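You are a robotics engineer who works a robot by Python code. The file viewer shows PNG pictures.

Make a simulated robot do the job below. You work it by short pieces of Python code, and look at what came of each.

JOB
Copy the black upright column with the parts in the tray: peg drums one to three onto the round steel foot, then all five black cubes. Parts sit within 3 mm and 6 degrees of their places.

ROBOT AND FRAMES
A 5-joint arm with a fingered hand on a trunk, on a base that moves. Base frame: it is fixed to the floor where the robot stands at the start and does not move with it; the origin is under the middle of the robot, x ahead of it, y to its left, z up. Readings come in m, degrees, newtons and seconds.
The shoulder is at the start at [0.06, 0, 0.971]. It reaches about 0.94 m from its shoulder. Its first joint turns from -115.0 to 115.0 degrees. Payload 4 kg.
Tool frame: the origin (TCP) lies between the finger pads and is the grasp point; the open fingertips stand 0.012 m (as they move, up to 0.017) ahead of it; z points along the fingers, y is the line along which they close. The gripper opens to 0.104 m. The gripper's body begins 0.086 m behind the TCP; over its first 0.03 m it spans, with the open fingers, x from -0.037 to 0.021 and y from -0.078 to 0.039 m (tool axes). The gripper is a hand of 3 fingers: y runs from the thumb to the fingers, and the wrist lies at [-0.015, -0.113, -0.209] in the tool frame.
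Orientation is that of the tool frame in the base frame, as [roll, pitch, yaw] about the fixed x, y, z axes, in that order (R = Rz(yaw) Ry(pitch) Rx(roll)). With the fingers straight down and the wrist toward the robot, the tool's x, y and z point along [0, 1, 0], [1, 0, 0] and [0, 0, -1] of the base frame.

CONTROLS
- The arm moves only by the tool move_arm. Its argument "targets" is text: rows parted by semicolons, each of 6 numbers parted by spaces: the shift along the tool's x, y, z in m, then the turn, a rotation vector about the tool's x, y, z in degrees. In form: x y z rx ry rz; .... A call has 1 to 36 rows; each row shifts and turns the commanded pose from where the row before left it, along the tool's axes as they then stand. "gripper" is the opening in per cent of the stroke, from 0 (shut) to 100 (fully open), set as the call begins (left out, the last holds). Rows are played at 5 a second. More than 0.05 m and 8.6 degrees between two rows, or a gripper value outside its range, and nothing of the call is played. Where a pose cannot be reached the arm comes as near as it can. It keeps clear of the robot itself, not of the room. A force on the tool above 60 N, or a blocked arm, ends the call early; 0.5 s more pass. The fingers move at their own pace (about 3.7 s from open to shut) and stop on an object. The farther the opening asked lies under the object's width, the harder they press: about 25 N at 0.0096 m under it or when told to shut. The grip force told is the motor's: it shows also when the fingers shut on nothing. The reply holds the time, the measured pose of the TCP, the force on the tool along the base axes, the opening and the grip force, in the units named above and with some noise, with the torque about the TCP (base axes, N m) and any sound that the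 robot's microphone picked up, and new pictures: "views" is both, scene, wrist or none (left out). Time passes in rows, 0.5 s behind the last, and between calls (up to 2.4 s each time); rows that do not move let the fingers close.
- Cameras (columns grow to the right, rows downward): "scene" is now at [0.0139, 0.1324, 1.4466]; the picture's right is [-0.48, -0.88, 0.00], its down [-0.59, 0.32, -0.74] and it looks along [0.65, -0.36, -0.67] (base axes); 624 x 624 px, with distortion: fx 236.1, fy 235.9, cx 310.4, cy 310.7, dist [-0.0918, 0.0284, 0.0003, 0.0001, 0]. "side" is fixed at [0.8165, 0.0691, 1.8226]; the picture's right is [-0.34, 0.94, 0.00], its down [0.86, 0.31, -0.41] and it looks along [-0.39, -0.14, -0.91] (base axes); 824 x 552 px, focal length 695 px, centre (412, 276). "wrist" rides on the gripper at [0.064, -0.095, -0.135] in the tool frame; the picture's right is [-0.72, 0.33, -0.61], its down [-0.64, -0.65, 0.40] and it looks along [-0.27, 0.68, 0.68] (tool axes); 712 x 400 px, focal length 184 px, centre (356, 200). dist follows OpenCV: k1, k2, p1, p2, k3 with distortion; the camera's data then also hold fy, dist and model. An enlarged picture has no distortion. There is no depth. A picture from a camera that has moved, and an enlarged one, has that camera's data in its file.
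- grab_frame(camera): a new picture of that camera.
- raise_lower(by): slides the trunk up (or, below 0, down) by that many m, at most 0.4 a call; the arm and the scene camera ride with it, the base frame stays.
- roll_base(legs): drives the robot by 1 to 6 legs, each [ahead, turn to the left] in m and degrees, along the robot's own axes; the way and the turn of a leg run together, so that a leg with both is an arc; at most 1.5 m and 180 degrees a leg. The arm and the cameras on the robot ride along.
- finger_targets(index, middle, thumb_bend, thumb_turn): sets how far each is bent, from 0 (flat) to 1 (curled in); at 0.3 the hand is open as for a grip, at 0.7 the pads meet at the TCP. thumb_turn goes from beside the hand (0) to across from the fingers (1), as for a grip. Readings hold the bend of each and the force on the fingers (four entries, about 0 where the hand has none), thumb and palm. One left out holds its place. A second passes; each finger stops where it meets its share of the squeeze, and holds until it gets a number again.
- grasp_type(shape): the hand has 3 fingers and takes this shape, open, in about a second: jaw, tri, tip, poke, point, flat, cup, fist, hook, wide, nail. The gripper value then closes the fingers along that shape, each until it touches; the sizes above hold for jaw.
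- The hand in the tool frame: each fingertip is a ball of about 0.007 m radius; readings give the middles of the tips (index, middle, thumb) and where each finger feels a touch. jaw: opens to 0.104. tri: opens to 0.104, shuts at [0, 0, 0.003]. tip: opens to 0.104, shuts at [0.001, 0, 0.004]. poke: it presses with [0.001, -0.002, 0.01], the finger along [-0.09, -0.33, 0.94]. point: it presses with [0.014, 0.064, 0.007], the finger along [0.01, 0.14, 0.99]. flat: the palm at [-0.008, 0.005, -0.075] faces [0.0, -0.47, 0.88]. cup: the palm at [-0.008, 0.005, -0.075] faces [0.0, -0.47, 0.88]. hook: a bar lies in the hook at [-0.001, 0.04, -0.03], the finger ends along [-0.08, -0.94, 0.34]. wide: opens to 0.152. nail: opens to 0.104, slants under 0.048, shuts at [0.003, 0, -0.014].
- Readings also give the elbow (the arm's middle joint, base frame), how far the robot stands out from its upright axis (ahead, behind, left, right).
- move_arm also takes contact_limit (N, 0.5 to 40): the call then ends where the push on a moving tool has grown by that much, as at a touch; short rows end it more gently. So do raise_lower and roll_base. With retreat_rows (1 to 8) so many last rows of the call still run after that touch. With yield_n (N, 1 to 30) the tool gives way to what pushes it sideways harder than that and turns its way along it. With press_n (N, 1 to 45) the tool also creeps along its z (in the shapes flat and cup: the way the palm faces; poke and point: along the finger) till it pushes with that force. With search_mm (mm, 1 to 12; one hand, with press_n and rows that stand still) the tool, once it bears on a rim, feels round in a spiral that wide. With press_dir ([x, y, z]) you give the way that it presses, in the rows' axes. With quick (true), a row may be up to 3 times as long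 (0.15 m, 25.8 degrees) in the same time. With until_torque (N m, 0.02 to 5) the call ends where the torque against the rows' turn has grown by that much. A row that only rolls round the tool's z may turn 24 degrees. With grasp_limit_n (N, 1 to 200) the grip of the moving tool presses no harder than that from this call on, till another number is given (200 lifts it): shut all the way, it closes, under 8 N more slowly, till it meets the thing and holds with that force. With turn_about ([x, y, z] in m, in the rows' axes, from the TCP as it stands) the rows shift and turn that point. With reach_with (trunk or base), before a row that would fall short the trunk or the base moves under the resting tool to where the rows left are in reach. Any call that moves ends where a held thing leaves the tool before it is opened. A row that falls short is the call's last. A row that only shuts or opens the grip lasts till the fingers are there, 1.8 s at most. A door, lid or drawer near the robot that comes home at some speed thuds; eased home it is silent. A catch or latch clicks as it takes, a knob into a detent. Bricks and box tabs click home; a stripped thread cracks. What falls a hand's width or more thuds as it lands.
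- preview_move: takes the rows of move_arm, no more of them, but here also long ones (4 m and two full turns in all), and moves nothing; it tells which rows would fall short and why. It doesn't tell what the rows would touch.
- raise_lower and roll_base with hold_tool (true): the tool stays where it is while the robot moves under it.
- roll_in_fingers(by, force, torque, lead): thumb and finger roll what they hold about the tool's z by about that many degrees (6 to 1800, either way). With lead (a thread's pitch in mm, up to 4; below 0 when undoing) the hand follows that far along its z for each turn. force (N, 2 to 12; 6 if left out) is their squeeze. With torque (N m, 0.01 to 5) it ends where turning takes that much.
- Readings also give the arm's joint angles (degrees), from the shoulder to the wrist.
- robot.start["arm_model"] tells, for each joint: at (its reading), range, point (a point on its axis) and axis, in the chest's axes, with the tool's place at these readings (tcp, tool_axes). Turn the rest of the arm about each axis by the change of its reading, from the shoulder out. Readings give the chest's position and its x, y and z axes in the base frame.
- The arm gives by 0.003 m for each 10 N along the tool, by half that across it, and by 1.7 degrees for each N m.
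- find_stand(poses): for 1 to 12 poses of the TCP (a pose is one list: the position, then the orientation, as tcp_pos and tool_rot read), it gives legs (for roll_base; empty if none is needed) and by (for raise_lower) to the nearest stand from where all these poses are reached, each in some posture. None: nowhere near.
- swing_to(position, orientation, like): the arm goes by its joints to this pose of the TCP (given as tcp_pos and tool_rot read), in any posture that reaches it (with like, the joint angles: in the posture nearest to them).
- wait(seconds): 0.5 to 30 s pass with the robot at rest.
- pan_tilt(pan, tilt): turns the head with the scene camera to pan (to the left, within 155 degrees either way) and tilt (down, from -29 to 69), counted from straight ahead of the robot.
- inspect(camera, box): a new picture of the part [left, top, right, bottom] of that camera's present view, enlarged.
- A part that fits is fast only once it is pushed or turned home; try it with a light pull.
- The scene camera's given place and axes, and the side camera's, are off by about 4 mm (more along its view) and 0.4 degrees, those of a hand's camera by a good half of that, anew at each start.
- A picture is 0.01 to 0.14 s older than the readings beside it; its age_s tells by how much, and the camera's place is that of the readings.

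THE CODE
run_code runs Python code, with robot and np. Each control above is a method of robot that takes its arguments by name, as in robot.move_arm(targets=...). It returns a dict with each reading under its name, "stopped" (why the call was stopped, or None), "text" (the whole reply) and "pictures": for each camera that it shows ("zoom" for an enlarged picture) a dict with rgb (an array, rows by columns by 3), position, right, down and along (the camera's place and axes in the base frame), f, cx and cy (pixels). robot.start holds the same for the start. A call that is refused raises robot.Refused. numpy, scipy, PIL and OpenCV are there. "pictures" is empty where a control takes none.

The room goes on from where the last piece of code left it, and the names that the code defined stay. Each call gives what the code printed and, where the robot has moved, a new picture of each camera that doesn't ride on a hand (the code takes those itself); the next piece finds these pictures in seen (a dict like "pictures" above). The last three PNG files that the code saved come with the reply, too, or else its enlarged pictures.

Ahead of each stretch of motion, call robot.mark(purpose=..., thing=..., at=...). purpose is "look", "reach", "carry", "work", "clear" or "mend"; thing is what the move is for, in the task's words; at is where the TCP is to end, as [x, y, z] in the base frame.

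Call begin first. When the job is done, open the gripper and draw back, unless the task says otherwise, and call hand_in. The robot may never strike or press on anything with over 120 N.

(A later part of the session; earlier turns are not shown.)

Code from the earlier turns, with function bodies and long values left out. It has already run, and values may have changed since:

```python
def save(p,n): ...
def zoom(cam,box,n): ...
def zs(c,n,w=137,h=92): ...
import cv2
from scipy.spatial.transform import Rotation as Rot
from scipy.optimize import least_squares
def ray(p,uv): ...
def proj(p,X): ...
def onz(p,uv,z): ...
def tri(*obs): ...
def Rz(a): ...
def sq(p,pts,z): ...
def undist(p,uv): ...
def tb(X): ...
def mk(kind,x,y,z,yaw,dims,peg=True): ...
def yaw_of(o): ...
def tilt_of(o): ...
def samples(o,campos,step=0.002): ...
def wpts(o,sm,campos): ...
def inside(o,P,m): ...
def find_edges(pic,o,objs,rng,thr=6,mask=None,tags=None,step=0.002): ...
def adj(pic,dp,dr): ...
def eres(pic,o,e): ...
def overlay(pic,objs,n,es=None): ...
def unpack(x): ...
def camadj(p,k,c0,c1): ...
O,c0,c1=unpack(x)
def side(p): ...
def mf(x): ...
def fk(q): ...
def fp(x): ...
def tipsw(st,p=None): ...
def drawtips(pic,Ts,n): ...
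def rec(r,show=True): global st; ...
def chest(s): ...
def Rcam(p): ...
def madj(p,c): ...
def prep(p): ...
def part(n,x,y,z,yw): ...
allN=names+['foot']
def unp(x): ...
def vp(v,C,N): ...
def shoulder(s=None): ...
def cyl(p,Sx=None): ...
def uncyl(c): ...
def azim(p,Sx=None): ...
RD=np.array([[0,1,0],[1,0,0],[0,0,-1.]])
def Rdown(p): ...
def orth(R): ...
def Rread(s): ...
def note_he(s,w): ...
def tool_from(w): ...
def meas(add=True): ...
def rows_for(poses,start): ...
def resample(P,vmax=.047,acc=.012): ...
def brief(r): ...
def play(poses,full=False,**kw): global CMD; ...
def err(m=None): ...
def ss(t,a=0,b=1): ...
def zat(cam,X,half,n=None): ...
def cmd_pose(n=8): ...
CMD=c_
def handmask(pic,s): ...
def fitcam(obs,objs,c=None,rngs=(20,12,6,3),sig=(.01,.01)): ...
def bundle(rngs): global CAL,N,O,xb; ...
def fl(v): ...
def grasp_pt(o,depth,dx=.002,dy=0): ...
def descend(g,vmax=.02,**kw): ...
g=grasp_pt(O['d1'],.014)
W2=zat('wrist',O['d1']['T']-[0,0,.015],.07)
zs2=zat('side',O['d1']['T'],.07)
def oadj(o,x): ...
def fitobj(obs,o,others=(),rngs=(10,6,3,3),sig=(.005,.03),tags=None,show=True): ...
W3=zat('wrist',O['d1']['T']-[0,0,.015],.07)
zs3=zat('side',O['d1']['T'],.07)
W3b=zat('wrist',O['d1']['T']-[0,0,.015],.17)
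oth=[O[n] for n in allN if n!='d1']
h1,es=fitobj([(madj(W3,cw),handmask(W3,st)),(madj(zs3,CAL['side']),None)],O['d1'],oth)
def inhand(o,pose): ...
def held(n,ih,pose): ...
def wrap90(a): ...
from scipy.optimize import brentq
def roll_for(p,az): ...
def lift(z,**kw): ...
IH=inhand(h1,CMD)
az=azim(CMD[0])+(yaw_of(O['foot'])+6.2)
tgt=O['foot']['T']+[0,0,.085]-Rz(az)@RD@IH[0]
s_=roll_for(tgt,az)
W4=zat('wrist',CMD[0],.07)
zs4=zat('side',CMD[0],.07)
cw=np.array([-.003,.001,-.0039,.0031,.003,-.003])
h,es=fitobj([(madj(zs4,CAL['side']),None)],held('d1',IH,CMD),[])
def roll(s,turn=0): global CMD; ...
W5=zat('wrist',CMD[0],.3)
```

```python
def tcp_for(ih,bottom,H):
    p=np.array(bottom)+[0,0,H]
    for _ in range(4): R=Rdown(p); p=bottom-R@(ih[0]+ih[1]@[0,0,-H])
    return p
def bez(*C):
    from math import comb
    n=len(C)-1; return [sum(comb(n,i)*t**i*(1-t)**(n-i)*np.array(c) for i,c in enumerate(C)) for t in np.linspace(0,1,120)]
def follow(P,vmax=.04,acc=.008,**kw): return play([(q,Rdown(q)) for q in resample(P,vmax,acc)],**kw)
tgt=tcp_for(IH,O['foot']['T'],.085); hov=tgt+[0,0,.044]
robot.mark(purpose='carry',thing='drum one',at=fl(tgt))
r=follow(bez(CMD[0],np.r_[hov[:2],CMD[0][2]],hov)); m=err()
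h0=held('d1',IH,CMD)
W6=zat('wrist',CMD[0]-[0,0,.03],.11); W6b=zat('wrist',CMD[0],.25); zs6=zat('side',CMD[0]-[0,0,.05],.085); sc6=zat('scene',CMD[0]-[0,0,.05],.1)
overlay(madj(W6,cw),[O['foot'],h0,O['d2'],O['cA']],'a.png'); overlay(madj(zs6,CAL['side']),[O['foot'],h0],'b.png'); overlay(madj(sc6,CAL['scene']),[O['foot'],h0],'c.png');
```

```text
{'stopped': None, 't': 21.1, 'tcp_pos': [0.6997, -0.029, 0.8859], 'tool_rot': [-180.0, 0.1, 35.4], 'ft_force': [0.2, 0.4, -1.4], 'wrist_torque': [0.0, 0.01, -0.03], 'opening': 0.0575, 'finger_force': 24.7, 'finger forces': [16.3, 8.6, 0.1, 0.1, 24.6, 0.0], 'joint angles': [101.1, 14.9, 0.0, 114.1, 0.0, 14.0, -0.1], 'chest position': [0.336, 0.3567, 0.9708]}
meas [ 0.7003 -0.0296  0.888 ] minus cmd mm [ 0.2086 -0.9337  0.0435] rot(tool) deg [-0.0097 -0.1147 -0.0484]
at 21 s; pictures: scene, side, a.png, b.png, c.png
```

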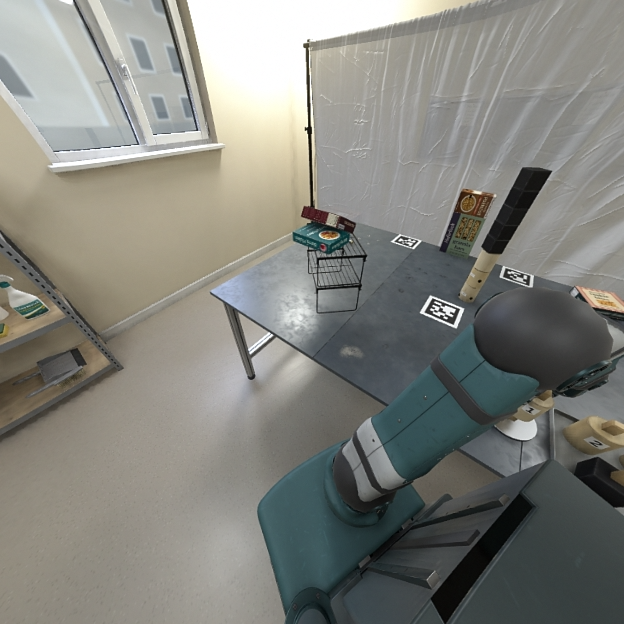

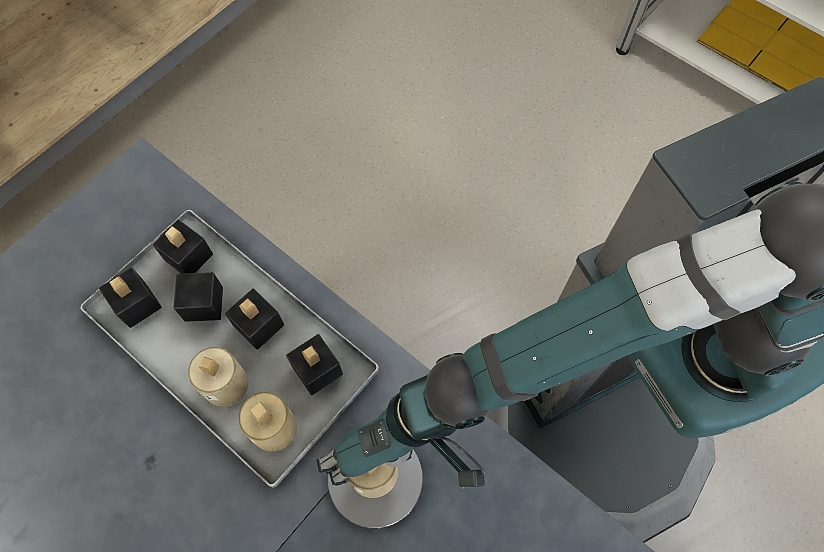

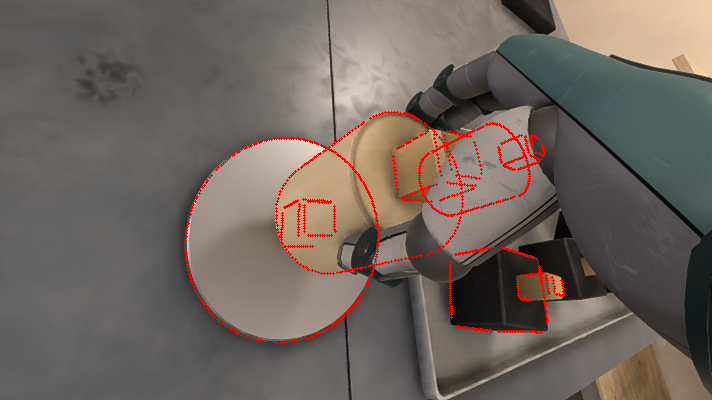

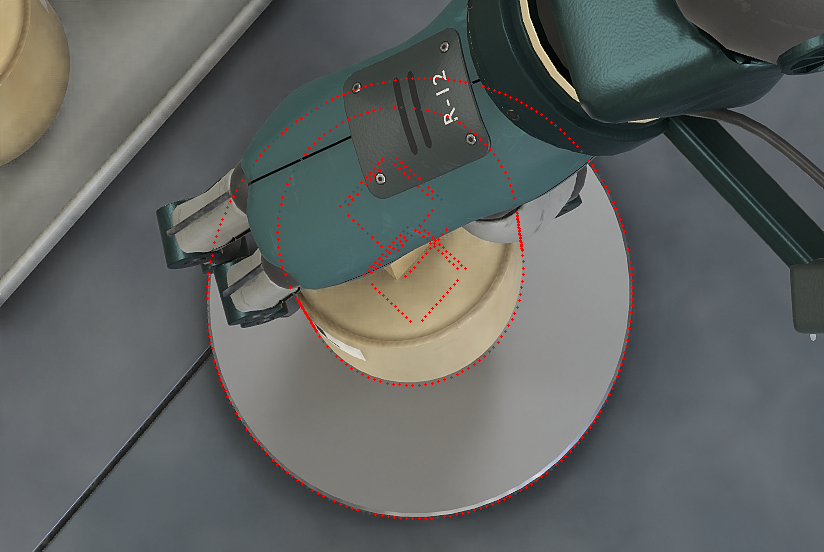

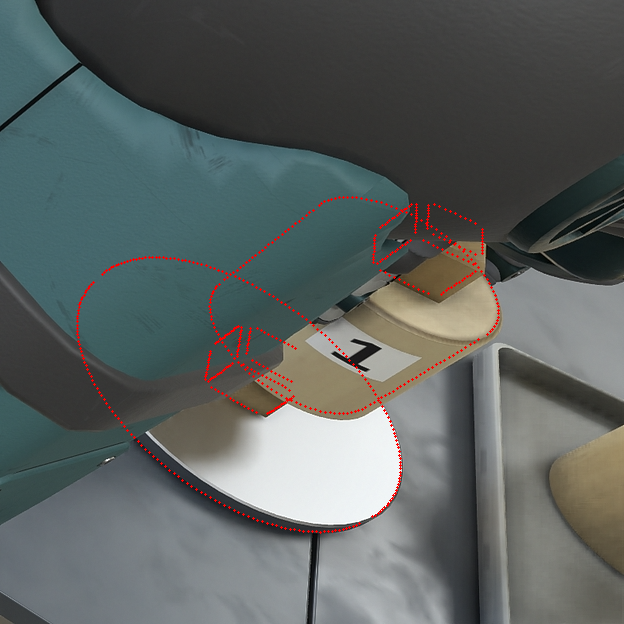

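```python
def armmask(pic,s,pose):
    ft=np.array(s['fingertips']); el=pose[1].T@(np.array(s['elbow'])-pose[0])
    caps=[((-.012,-.055,-.125),(-.003,.018,-.088),.030),((-.015,-.113,-.209),(-.015,-.075,-.16),.056),((.006,-.025,-.08),(.006,-.048,-.055),.019),((.003,-.05,-.05),ft[2],.013),((-.015,-.113,-.209),el,.06),((.07,-.105,-.15),(.064,-.095,-.135),.03)]
    for k,xk in((0,.011),(1,-.014)):
        kn=(xk,ft[k][1]+.017,-.04); caps+=[((xk,.03,-.075),kn,.013),(kn,ft[k],.012)]
    cp=pose[1].T@(np.array(pic['position'])-pose[0])
    def mask(P,uv):
        Q=(P-pose[0])@pose[1]; v=cp-Q; v/=np.linalg.norm(v,axis=1)[:,None]; ok=np.ones(len(P),bool)
        for a,b,r in caps:
            C=np.linspace(np.array(a,float),np.array(b,float),14); d=C[None]-Q[:,None]; t=np.clip((d*v[:,None]).sum(-1),0,None)
            ok&=np.linalg.norm(d-t[...,None]*v[:,None],axis=-1).min(1)>r
        return ok
    return mask
def bottom(o): return o['T']-o['R'][:,2]*o['d'][1]
def rest(n): return [O[k] for k in allN if k!=n]
cw6=fitcam([(W6,O[n],handmask(W6,st)) for n in('foot','cA','cB')],rest('d1')+[h0],cw,(6,3,3),(.001,.002))
obs=[(madj(W6,cw6),handmask(W6,st)),(madj(zs6,CAL['side']),armmask(zs6,st,CMD))]
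print('pred',h0['T'],yaw_of(h0),tilt_of(h0))
for ob in(obs[:1],obs[1:],obs):
    h,es=fitobj(ob,h0,[],sig=(.001,.01)); print('  bottom-foot mm',(bottom(h)-O['foot']['T'])*1000)
overlay(obs[0][0],[h,O['foot']],'a.png',es[:1]); overlay(obs[1][0],[h],'b.png',es[1:]);
```

```text
fitcam [ 0.0001  0.0017 -0.0057  0.0042 -0.005  -0.0021] 391 0.38474292882397154
pred [ 0.6986 -0.0304  0.9018] -21.744569922299366 [-0.1493 -0.2195]
fit [ 0.6976 -0.0299  0.8998] yaw -21.83 tilt [-0.1868  0.4326] n [99] res [0.18]
  bottom-foot mm [-0.8725 -0.4489 41.9923]
fit [ 0.6981 -0.0308  0.9017] yaw -21.74 tilt [0.0999 0.0078] n [50] res [0.13]
  bottom-foot mm [-0.8381 -0.738  43.849 ]
fit [ 0.6978 -0.0303  0.8991] yaw -21.69 tilt [0.0148 0.4603] n [99, 48] res [0.29, 0.15]
  bottom-foot mm [-1.0434 -0.9129 41.2787]
at 21 s; pictures: a.png, b.png
```

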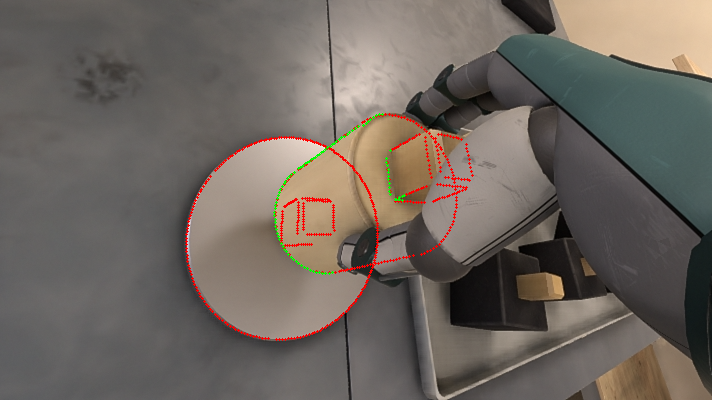

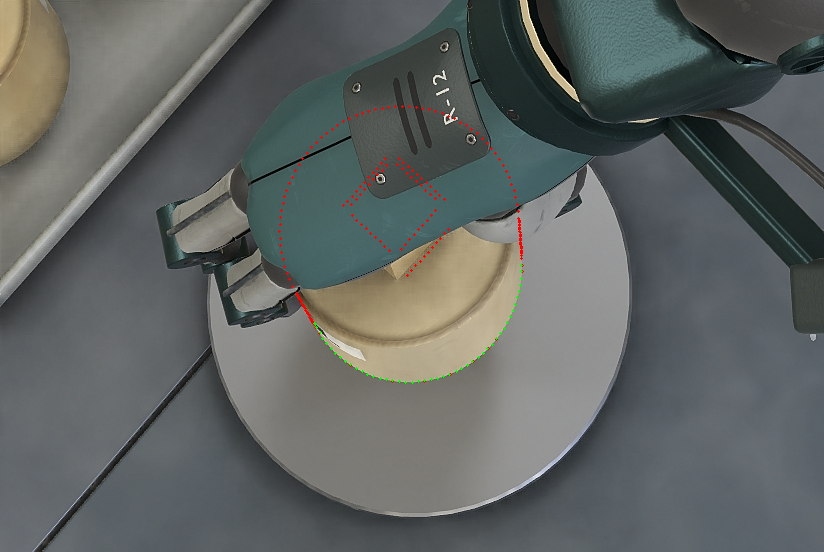

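```python
def insert(dxy,dz,lim=8,step=.004):
    global CMD
    a=CMD[0].copy(); n=int(np.ceil(dz/step)); P=[a+np.r_[np.array(dxy)*min(1,(i+1)/1.5),-dz*(i+1)/n] for i in range(n)]
    r=play([(q,Rdown(q)) for q in P],contact_limit=lim,full=True)
    want=CMD[0]; CMD=cmd_pose(); print('cmd now',CMD[0],'went down',a[2]-CMD[0][2],'of',dz); return r
robot.mark(purpose='carry',thing='drum one',at=fl(CMD[0]+[.0009,.0007,-.043]))
r=insert([.0009,.0007],.045)
def look(n,ih,ref,c):
    h0=held(n,ih,CMD); Wn=zat('wrist',CMD[0]-[0,0,.03],.10); zn=zat('side',CMD[0]-[0,0,.03],.085)
    c=fitcam([(Wn,O[k],handmask(Wn,st)) for k in ref],rest(n)+[h0],c,(6,3,3),(.001,.002))
    obs=[(madj(Wn,c),handmask(Wn,st)),(madj(zn,CAL['side']),armmask(zn,st,CMD))]
    print('pred',h0['T'],round(yaw_of(h0),2),tilt_of(h0))
    for ob in(obs[:1],obs[1:],obs):
        h,es=fitobj(ob,h0,[],sig=(.001,.01)); print('  bottom-seat mm',(bottom(h)-O[ref[0]]['T'])*1000)
    overlay(obs[0][0],[h]+[O[k] for k in ref],'a.png',es[:1]); overlay(obs[1][0],[h,O['foot']],'b.png',es[1:]); return h,c,obs
h,c_,obs=look('d1',IH,['foot','cA','cB'],cw6)
```

```text
t: 24.3
tcp_pos: [0.6996, -0.0272, 0.8443]
tool_rot: [179.9, -0.1, 35.4]
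ft_force: [-0.8, -0.1, 1.5]
wrist_torque: [-0.02, -0.03, 0.01]
opening: 0.0573
finger_force: 25.2
shape: jaw
bend: [0.46, 0.46, 0.53, 1.0]
finger forces: [15.5, 8.7, 0.0, 0.1, 24.8, 0.1]
fingertips: [[0.006, 0.0379, 0.0041], [-0.0111, 0.039, 0.004], [-0.0005, -0.0384, 0.0029]]
touch: [[0.0053, 0.0336, 0.0035], [-0.0095, 0.0356, 0.0034], [-0.0003, -0.0336, 0.003]]
joint angles: [100.8, 19.0, 0.0, 116.2, 0.0, 7.7, 0.1]
elbow: [0.4638, 0.2819, 1.2803]
joints allow a turn about the tool's z of: [0.0, 0.0]
trunk travel left (down, up): [-0.484, 0.506]
robot x, y, heading: [0.3373, 0.3556, 46.4]
stands out: [0.286, 0.286, 0.326, 0.598]
chest position: [0.3357, 0.3569, 0.9708]
chest axes: [[0.6902, 0.7236, 0.0001], [-0.7236, 0.6902, -0.0001], [-0.0001, 0.0, 1.0]]
head pan, tilt: [-28.9, 42.3]
stopped in row 12: the force on the tool changed by as much as was asked; the commanded pose now lies on the row's line, as far along as the tool got
cmd now [ 0.701  -0.0277  0.8449] went down 0.04313340220901274 of 0.045
fitcam [-0.0011  0.0009 -0.0068  0.0053 -0.002  -0.0023] 310 0.2995074376502639
pred [ 0.6995 -0.0294  0.8587] -21.62 [-0.148  -0.2225]
fit [ 0.6986 -0.0292  0.859 ] yaw -21.46 tilt [-0.2464 -0.6633] n [92] res [0.12]
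  bottom-seat mm [0.1978 1.8304 1.2124]
fit [ 0.6991 -0.03    0.8587] yaw -21.62 tilt [0.0798 0.044 ] n [45] res [0.1]
  bottom-seat mm [0.1659 0.014  0.8386]
fit [ 0.6992 -0.0297  0.8559] yaw -21.57 tilt [0.3317 0.2954] n [96, 46] res [0.76, 0.23]
  bottom-seat mm [-0.0702 -0.1011 -1.8759]
at 24 s; pictures: scene, side, a.png, b.png
```

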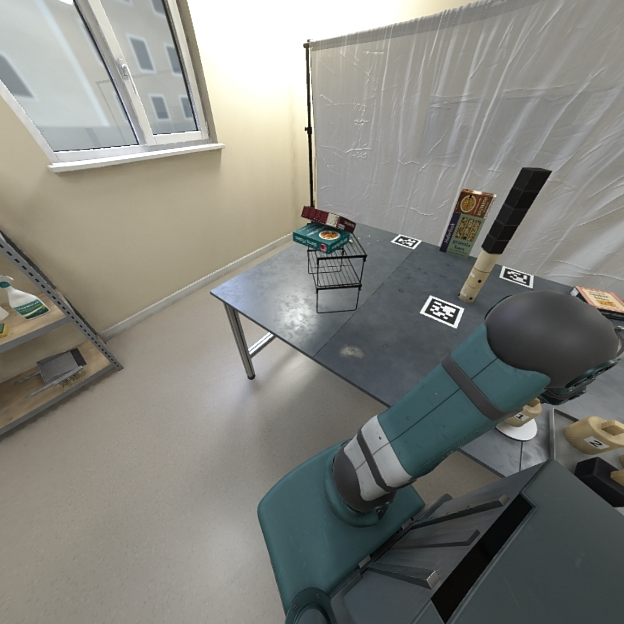

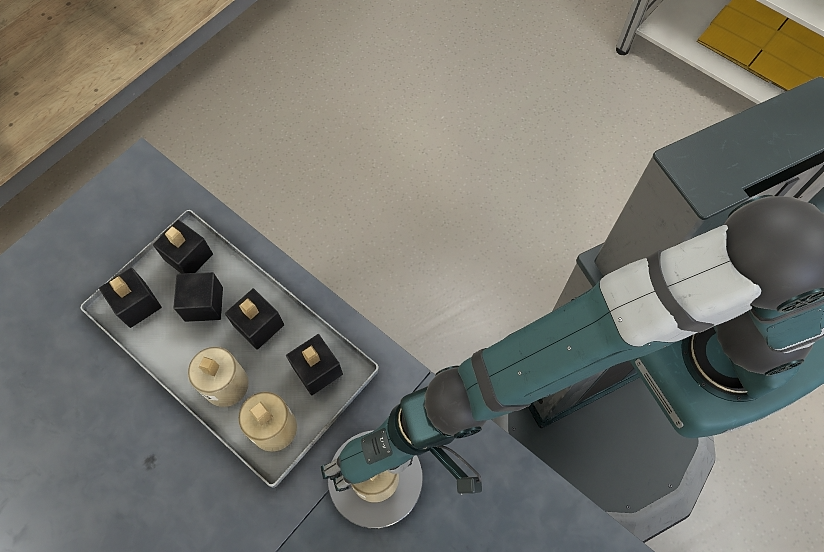

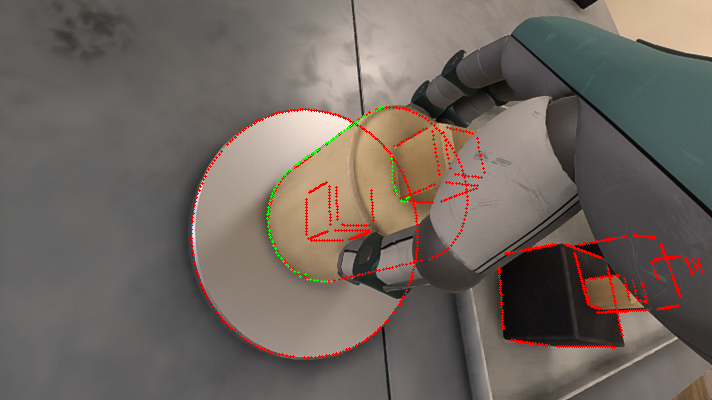

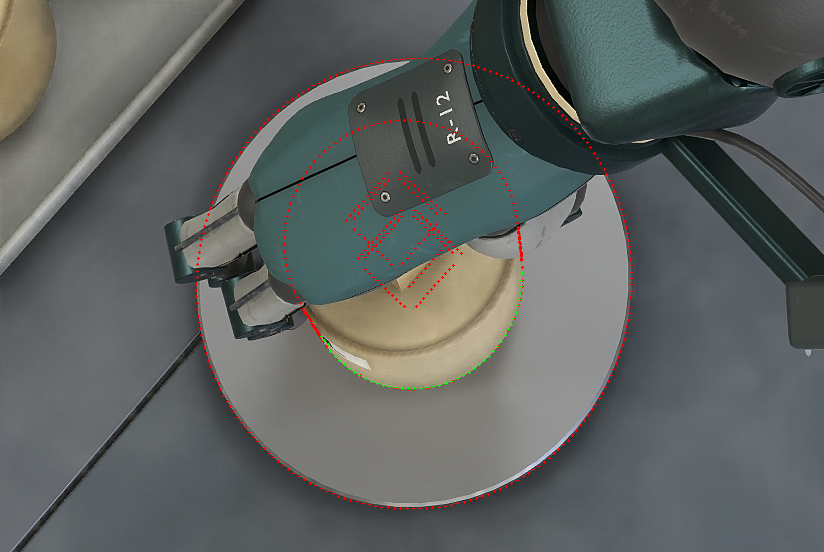

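```python
sc7=zat('scene',O['foot']['T']+[0,0,.04],.09,'a.png')
seat=part('d1',*O['foot']['T'][:2],O['foot']['T'][2]+.085,-21.6)
overlay(madj(sc7,CAL['scene']),[O['foot'],seat],'b.png');
W7=zat('wrist',O['foot']['T']+[0,0,.02],.04,'c.png')
```

```text
at 24 s; pictures: a.png, b.png, c.png
```

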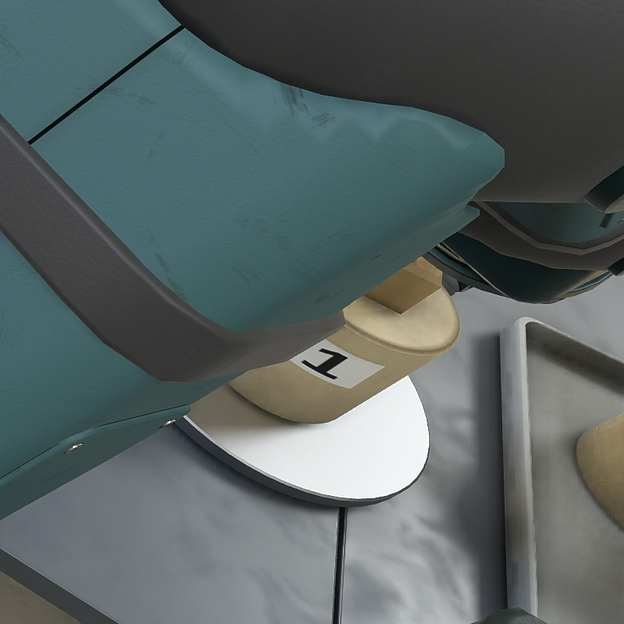

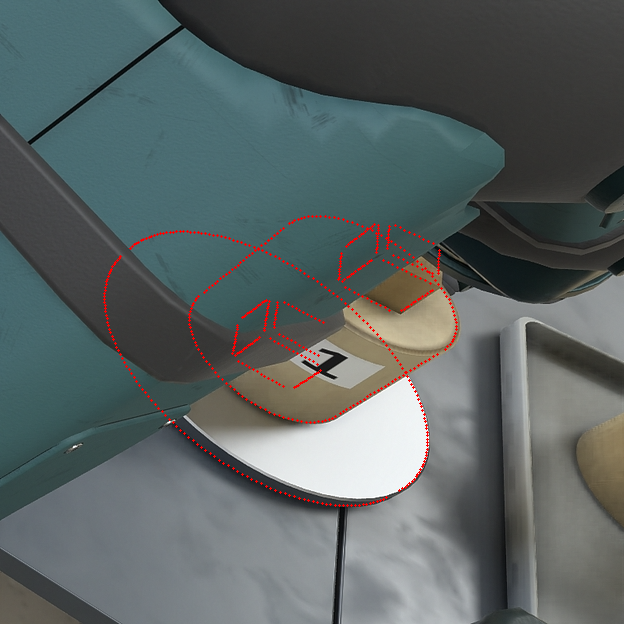

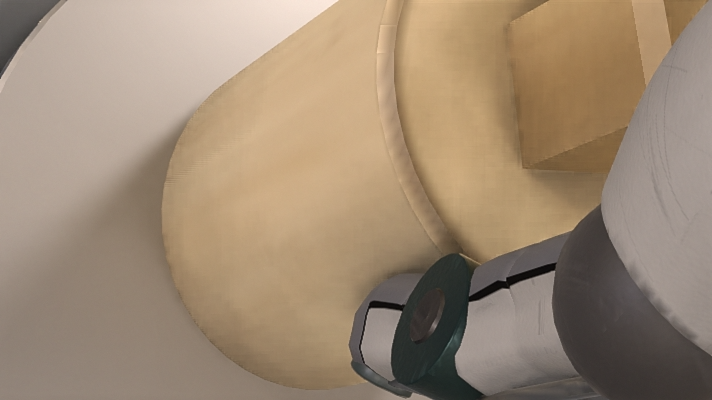

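```python
robot.mark(purpose='work',thing='drum one',at=fl(CMD[0]))
z0=CMD[0][2]
r=insert([0,0],.008,lim=16,step=.002)
sc8=zat('scene',O['foot']['T']+[0,0,.04],.09,'a.png')
def shift(a,b,box):
    x0,y0,x1,y1=box; A=cv2.cvtColor(a['rgb'],cv2.COLOR_RGB2GRAY)[y0:y1,x0:x1].astype(np.float32); B=cv2.cvtColor(b['rgb'],cv2.COLOR_RGB2GRAY)[y0:y1,x0:x1].astype(np.float32)
    return cv2.findTransformECC(A,B,np.eye(2,3,dtype=np.float32),cv2.MOTION_TRANSLATION)[1][:,2]
print('label',shift(sc7,sc8,(300,348,390,400)),'foot rim',shift(sc7,sc8,(320,450,440,540)),'px/mm',sc8['f']/((seat['T']-sc8['position'])@sc8['along'])/1000)
```

```text
t: 25.4
tcp_pos: [0.7013, -0.0284, 0.8439]
tool_rot: [179.7, -0.2, 35.5]
ft_force: [-1.8, 2.4, 15.7]
wrist_torque: [0.04, 0.05, -0.03]
opening: 0.0568
finger_force: 24.9
shape: jaw
bend: [0.46, 0.46, 0.53, 1.0]
finger forces: [15.0, 8.6, 0.0, 0.1, 26.0, 0.0]
fingertips: [[0.006, 0.0379, 0.0041], [-0.0114, 0.038, 0.0031], [-0.0005, -0.0384, 0.0029]]
touch: [[0.0047, 0.0342, 0.004], [-0.0103, 0.0343, 0.0028], [-0.0006, -0.0356, 0.0041]]
joint angles: [100.8, 19.4, 0.0, 116.2, 0.0, 7.2, 0.1]
elbow: [0.4642, 0.2774, 1.2785]
joints allow a turn about the tool's z of: [0.0, 0.0]
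trunk travel left (down, up): [-0.484, 0.506]
robot x, y, heading: [0.3373, 0.3556, 46.4]
stands out: [0.286, 0.286, 0.326, 0.598]
chest position: [0.3349, 0.3573, 0.9717]
chest axes: [[0.6901, 0.7237, -0.0001], [-0.7237, 0.6901, -0.0012], [-0.0008, 0.0009, 1.0]]
head pan, tilt: [-28.9, 42.3]
cmd now [ 0.7011 -0.0275  0.8369] went down 0.007966359202769335 of 0.008
label [0.4747 0.3435] foot rim [ 0.2412 -0.0564] px/mm 2.0570744526644558
at 25 s; pictures: scene, side, a.png
```

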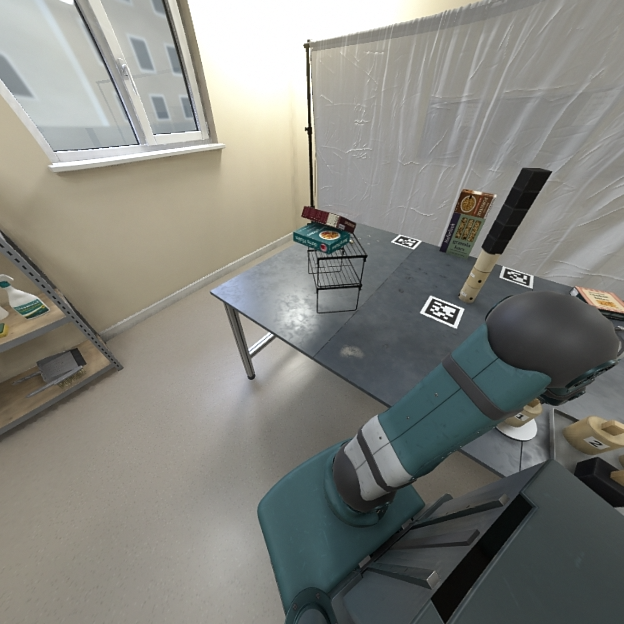

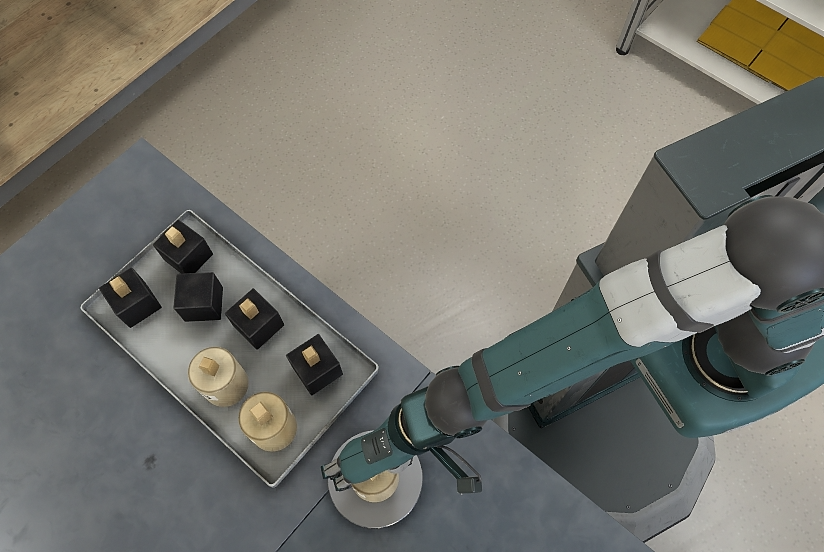

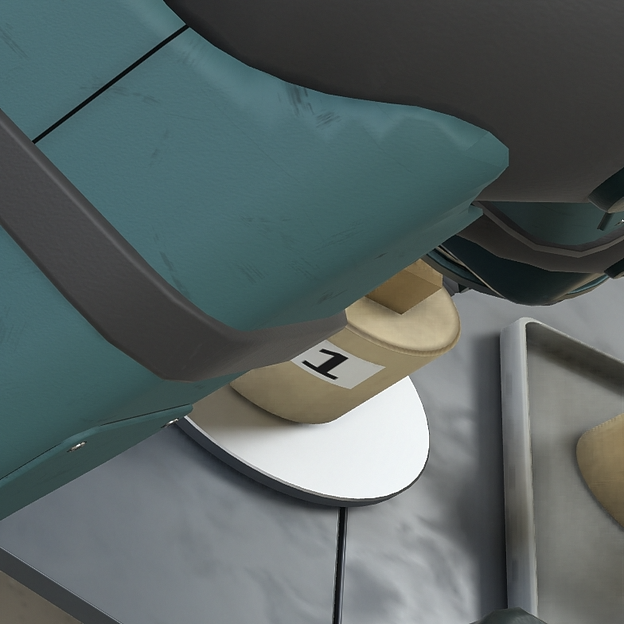

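```python
robot.mark(purpose='clear',thing='drum one',at=fl(CMD[0]+[0,0,.008]))
p=CMD[0]+[0,0,.008]
r=play([(p,CMD[1]),(p,CMD[1])],gripper=88)
O['d1']=seat
g=grasp_pt(O['d2'],.014,.0025)
def hop(a,b,zt,za=None,zb=None):
    # straight up to za, over the top at about zt, straight down from zb
    A=np.r_[a[:2],za]; B=np.r_[b[:2],zb]
    return [a]+bez(A,np.r_[a[:2],zt],np.r_[b[:2],zt],B)+[b]
pre=g+[0,0,.05]
P=hop(CMD[0],pre,.955,.895,.895); Q=resample(P,.04,.008); print(Q)
print(robot.preview_move(targets=rows_for([(q,Rdown(q)) for q in list(Q)+[g]],CMD))['text'])
```

```text
{'stopped': None, 't': 26.3, 'tcp_pos': [0.7008, -0.0267, 0.8442], 'tool_rot': [179.9, 0.1, 35.5], 'ft_force': [1.2, -0.1, -0.7], 'wrist_torque': [-0.03, -0.01, -0.02], 'opening': 0.0885, 'finger_force': 0.1, 'finger forces': [0.0, 0.1, 0.0, 0.0, 0.0, 0.1], 'joint angles': [100.8, 19.1, 0.0, 116.3, 0.0, 7.6, 0.1], 'chest position': [0.3355, 0.355, 0.9718]}
[[ 0.7011 -0.0275  0.8495]
 [ 0.7011 -0.0275  0.8616]
 [ 0.7011 -0.0275  0.8814]
 [ 0.7008 -0.0307  0.9082]
 [ 0.6982 -0.0571  0.9299]
 [ 0.6946 -0.0937  0.9389]
 [ 0.691  -0.1315  0.9392]
 [ 0.6877 -0.1654  0.9321]
 [ 0.6854 -0.1891  0.9189]
 [ 0.6844 -0.1997  0.9026]
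 [ 0.6843 -0.2007  0.8906]
 [ 0.6843 -0.2007  0.886 ]]
every row is in reach
fingertips at the last pose, as now bent (base frame): [[0.713, -0.246, 0.832], [0.697, -0.253, 0.832], [0.66, -0.152, 0.834]]
at 26 s; pictures: scene, side
```

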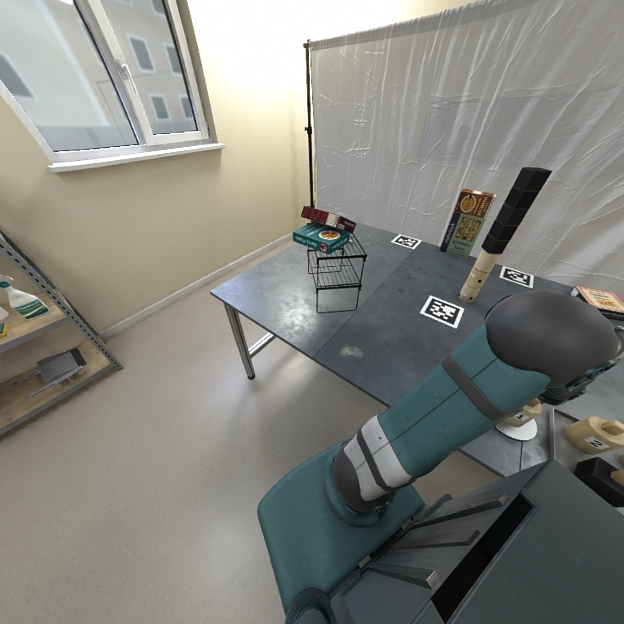

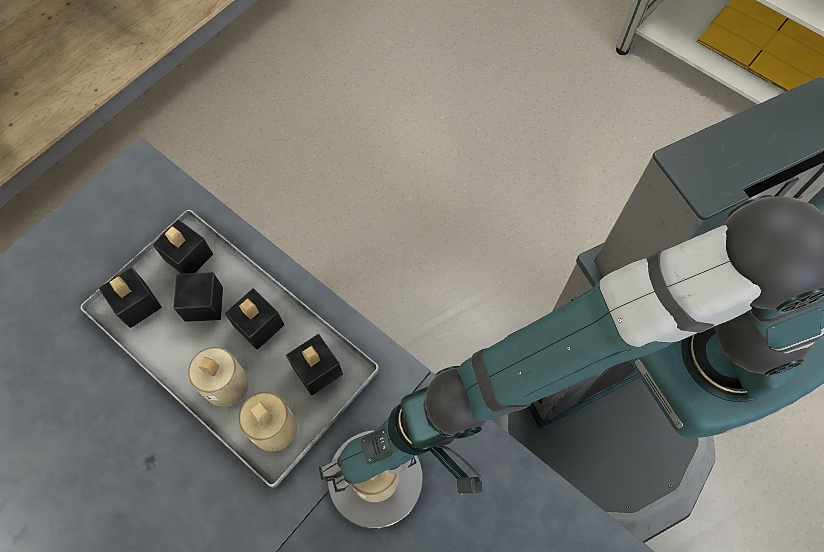

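```python
robot.mark(purpose='reach',thing='drum two',at=fl(g))
r=follow(hop(CMD[0],g,.955,.895,.895),.03,.006); m=err()
def side_fit(n,o=None,sig=(.002,.002,.0003,.001,.001,.03),fn='c.png',half=.06):
    o=o or O[n]; z=madj(zat('side',o['T'],half),CAL['side'])
    q,es=fitobj([(z,armmask(z,st,CMD))],o,rest(n),sig=sig); overlay(z,[q],fn,es); return q
def pre_check(n):
    Wn=zat('wrist',O[n]['T']-[0,0,.015],.075); zn=zat('side',O[n]['T'],.07)
    T2=np.array(st['fingertips'])@CMD[1].T+CMD[0]
    q=wcam(Wn); h,es=fitobj([(q,handmask(Wn,st))],O[n],rest(n),sig=(.003,.003,.003,.001,.001,.01)); print('seen-map (tool axes) mm',CMD[1].T@(h['T']-O[n]['T'])*1000,'in tool',CMD[1].T@(h['T']-CMD[0])*1000)
    q['rgb']=overlay(q,[O[n]],None); drawtips(q,[T2],'a.png'); drawtips(madj(zn,CAL['side']),[T2],'b.png')
# hand camera pose in the commanded tool frame, from the grip on drum one
_p=madj(W3,np.array([-.0029,.0016,-.0039,.0031,.003,-.0029])); _R=h1['R']@IH[1].T; _t=h1['T']-_R@IH[0]
HC=(_R.T@(_p['position']-_t),_R.T@Rcam(_p)); print(HC[0])
def wcam(p,pose=None):
    pose=pose or CMD; q=dict(p); q['position']=pose[0]+pose[1]@HC[0]; q['right'],q['down'],q['along']=(pose[1]@HC[1]).T; return q
pre_check('d2')
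O['d1']=side_fit('d1'); print(O['foot']['T'])
```

```text
{'stopped': None, 't': 29.9, 'tcp_pos': [0.6829, -0.201, 0.8351], 'tool_rot': [179.9, 0.2, 25.9], 'ft_force': [0.7, 0.7, 0.1], 'wrist_torque': [-0.03, -0.03, 0.01], 'opening': 0.0906, 'finger_force': 0.0, 'finger forces': [0.0, 0.0, 0.0, 0.0, 0.0, 0.0], 'joint angles': [110.5, 39.5, 0.0, 83.8, 0.0, 19.7, 0.0], 'chest position': [0.3354, 0.355, 0.9719]}
meas [ 0.6845 -0.2031  0.8376] minus cmd mm [ 0.2125 -2.4029  1.5387] rot(tool) deg [ 0.043  -0.0236  0.0089]
[ 0.0666 -0.0999 -0.1379]
fit [ 0.682  -0.1997  0.8518] yaw -29.28 tilt [0.0061 0.0074] n [91] res [0.15]
seen-map (tool axes) mm [ 0.8947 -1.948  -1.8334] in tool [ -1.6052  -1.9573 -15.8334]
fit [ 0.6987 -0.0301  0.8576] yaw -21.74 tilt [-0.0497 -0.0126] n [225] res [0.26]
[ 0.6988 -0.03    0.7728]
at 30 s; pictures: scene, side, a.png, b.png, c.png
```

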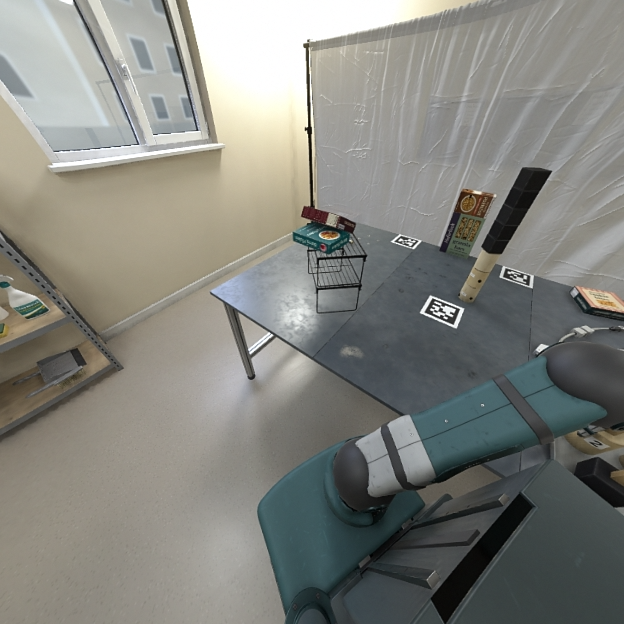

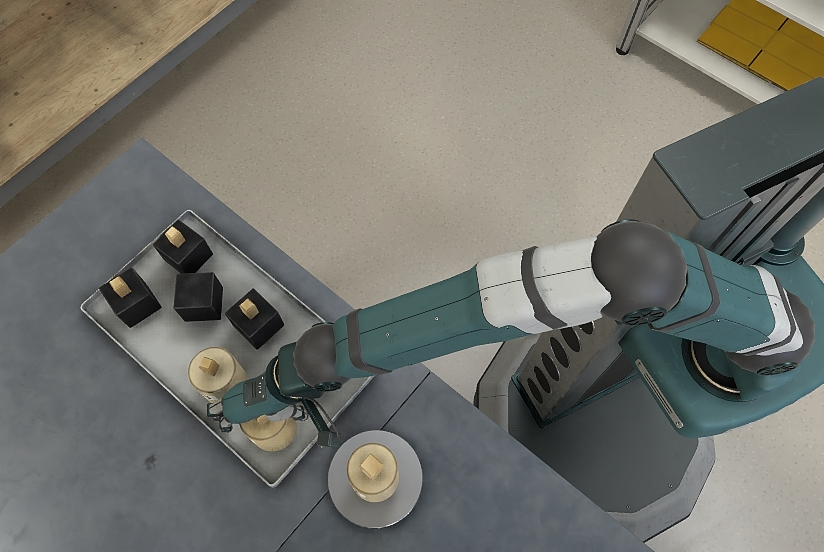

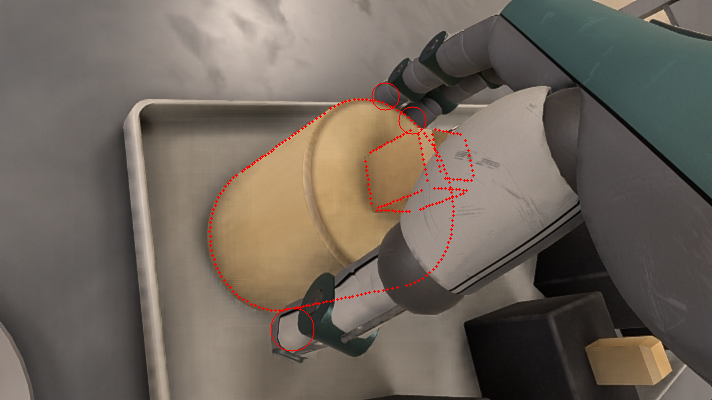

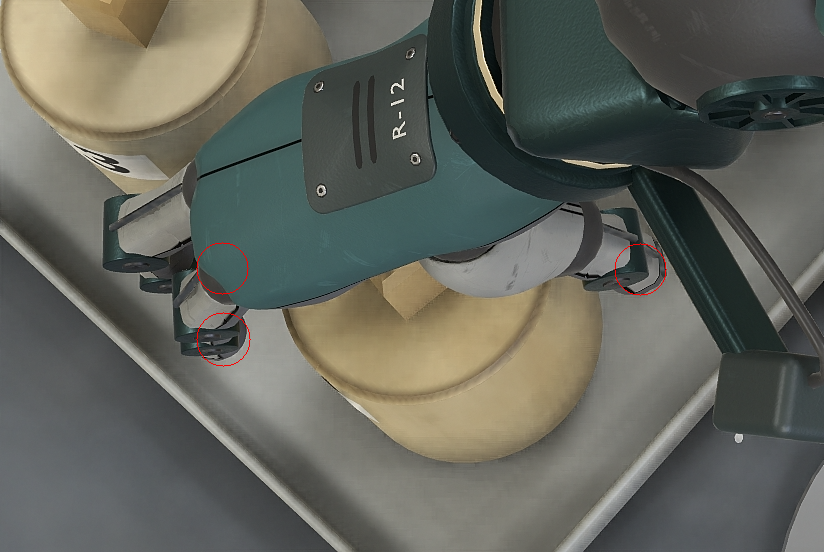

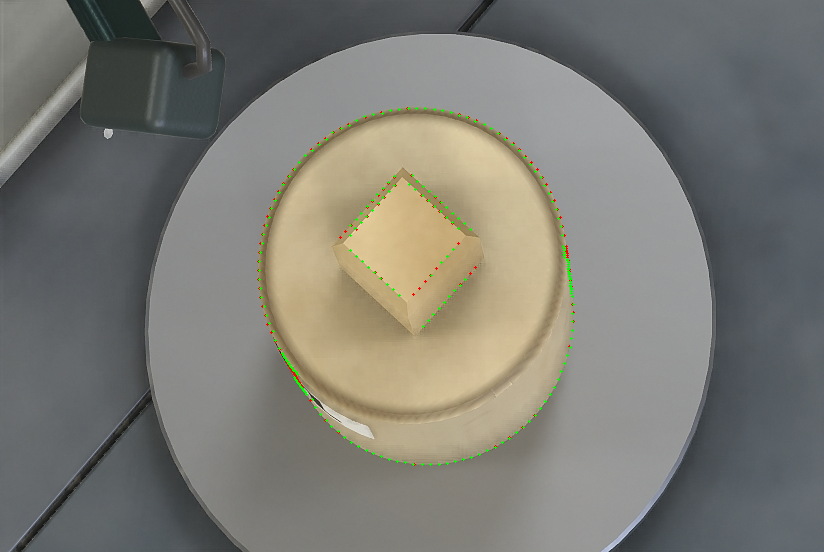

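```python
def grip(n,d=(0,0,0)):
    global IH
    p=CMD[0]+CMD[1]@np.array(d,float)
    r=play(([(p,Rdown(p))] if np.any(d) else [])+[(p,Rdown(p) if np.any(d) else CMD[1])],gripper=0); print(st['fingertips'],st.get('touch'))
    Wn=zat('wrist',O[n]['T']-[0,0,.015],.075); zn=zat('side',O[n]['T'],.07)
    obs=[(wcam(Wn),handmask(Wn,st)),(madj(zn,CAL['side']),armmask(zn,st,CMD))]
    print('map',O[n]['T'],round(yaw_of(O[n]),2),'azimuth',azim(CMD[0]))
    hw,e1=fitobj(obs[:1],O[n],rest(n),sig=(.002,.002,.002,.005,.005,.02))
    h,e2=fitobj(obs[1:],O[n],rest(n),sig=(.002,.002,.0002,.005,.005,.02))
    overlay(obs[0][0],[hw],'a.png',e1); overlay(obs[1][0],[h],'b.png',e2)
    IH=inhand(h,CMD); print('in hand',IH[0],inhand(hw,CMD)[0]); return h,hw
robot.mark(purpose='reach',thing='drum two',at=fl(g))
h,hw=grip('d2',(.0008,-.0018,0))
```

```text
{'stopped': None, 't': 30.7, 'tcp_pos': [0.6845, -0.1991, 0.8355], 'tool_rot': [-179.9, 0.0, 25.9], 'ft_force': [-0.4, 0.9, -0.1], 'wrist_torque': [-0.01, -0.03, -0.04], 'opening': 0.0701, 'finger_force': 0.0, 'finger forces': [0.1, 0.0, 0.0, 0.0, 0.1, 0.0], 'joint angles': [110.4, 39.3, 0.0, 84.3, 0.0, 19.4, 0.1], 'chest position': [0.3355, 0.355, 0.9719]}
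[[0.0056, 0.0428, 0.004], [-0.0119, 0.0428, 0.0034], [0.0003, -0.0426, 0.0033]] None
map [ 0.682  -0.2018  0.85  ] -29.37 azimuth -64.05150344000478
fit [ 0.6816 -0.2006  0.849 ] yaw -29.36 tilt [0.2198 0.2905] n [85] res [0.33]
fit [ 0.6819 -0.2018  0.85  ] yaw -29.75 tilt [-0.0459 -0.1484] n [91] res [0.13]
in hand [-0.0034  0.0018 -0.014 ] [-0.0031  0.0005 -0.013 ]
at 31 s; pictures: scene, side, a.png, b.png
```

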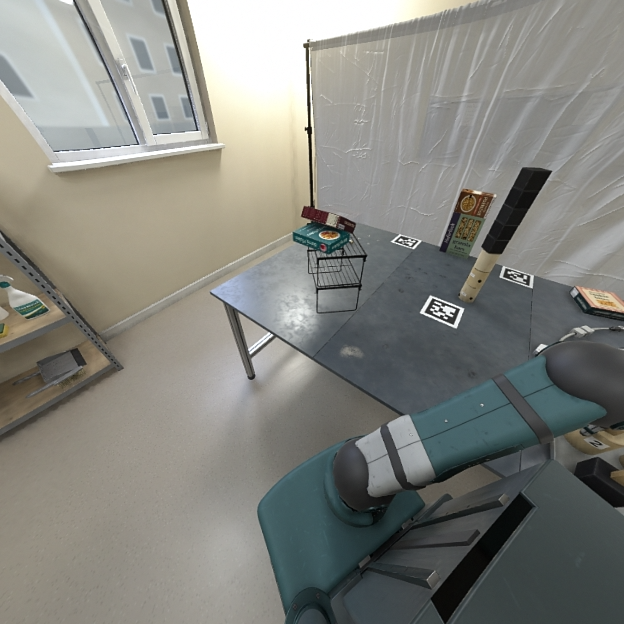

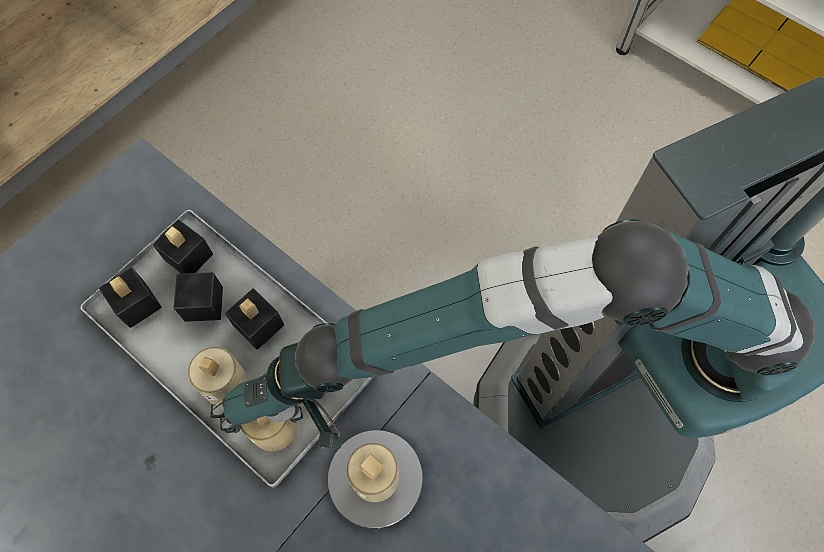

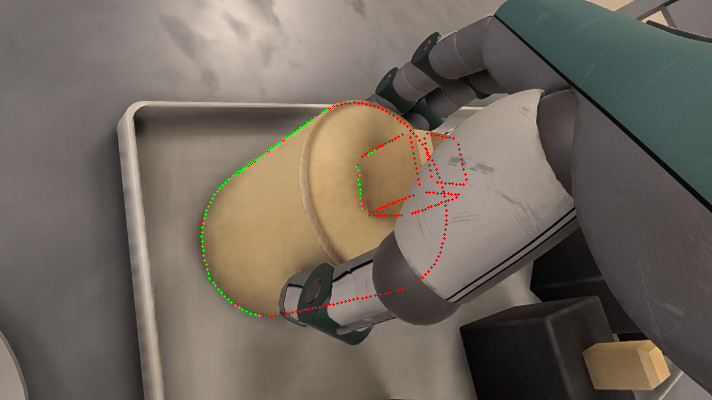

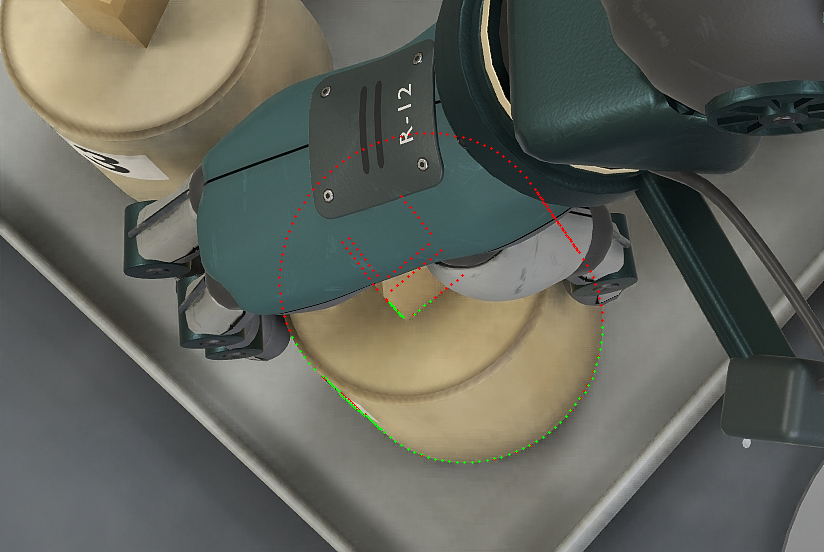

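```python
def grip_check(n):
    global IH
    print(st['fingertips'],st.get('touch'))
    Wn=zat('wrist',O[n]['T']-[0,0,.015],.075); zn=zat('side',O[n]['T'],.07)
    obs=[(wcam(Wn),handmask(Wn,st)),(madj(zn,CAL['side']),armmask(zn,st,CMD))]
    print('map',O[n]['T'],round(yaw_of(O[n]),2),'azimuth',azim(CMD[0]))
    hw,e1=fitobj(obs[:1],O[n],rest(n),sig=(.002,.002,.002,.005,.005,.02))
    h,e2=fitobj(obs[1:],O[n],rest(n),sig=(.002,.002,.0002,.005,.005,.02))
    overlay(obs[0][0],[hw],'a.png',e1); overlay(obs[1][0],[h],'b.png',e2)
    IH=inhand(h,CMD); print('in hand',IH[0],inhand(hw,CMD)[0]); return h,hw
def grip(n,d=(0,0,0)):
    p=CMD[0]+CMD[1]@np.array(d,float)
    play([(p,Rdown(p))]*7 if np.any(d) else [CMD],gripper=0); return grip_check(n)
r=rec(robot.wait(seconds=.5),False); brief(r)
h,hw=grip_check('d2')
```

```text
{'stopped': None, 't': 31.3, 'tcp_pos': [0.6844, -0.199, 0.8353], 'tool_rot': [-179.9, 0.0, 25.9], 'ft_force': [-0.1, 0.0, -0.3], 'wrist_torque': [0.01, 0.02, 0.01], 'opening': 0.0634, 'finger_force': 24.8, 'finger forces': [9.4, 4.8, 0.0, 0.0, 14.9, 0.0], 'joint angles': [110.4, 39.3, 0.0, 84.3, 0.0, 19.4, 0.0], 'chest position': [0.3354, 0.3551, 0.9719]}
[[0.0062, 0.0388, 0.0038], [-0.0107, 0.0397, 0.0036], [-0.0002, -0.0393, 0.0031]] [[0.0051, 0.0341, 0.0041], [-0.0103, 0.0347, 0.0048], [-0.0004, -0.0342, 0.0034]]
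map [ 0.682  -0.2018  0.85  ] -29.37 azimuth -64.04756503156709
fit [ 0.6816 -0.2009  0.8493] yaw -29.21 tilt [0.2545 0.2292] n [84] res [0.32]
fit [ 0.6818 -0.2018  0.85  ] yaw -29.67 tilt [-0.0384 -0.1303] n [90] res [0.15]
in hand [-0.0034  0.0017 -0.014 ] [-0.0032  0.0008 -0.0133]
at 31 s; pictures: scene, side, a.png, b.png
```

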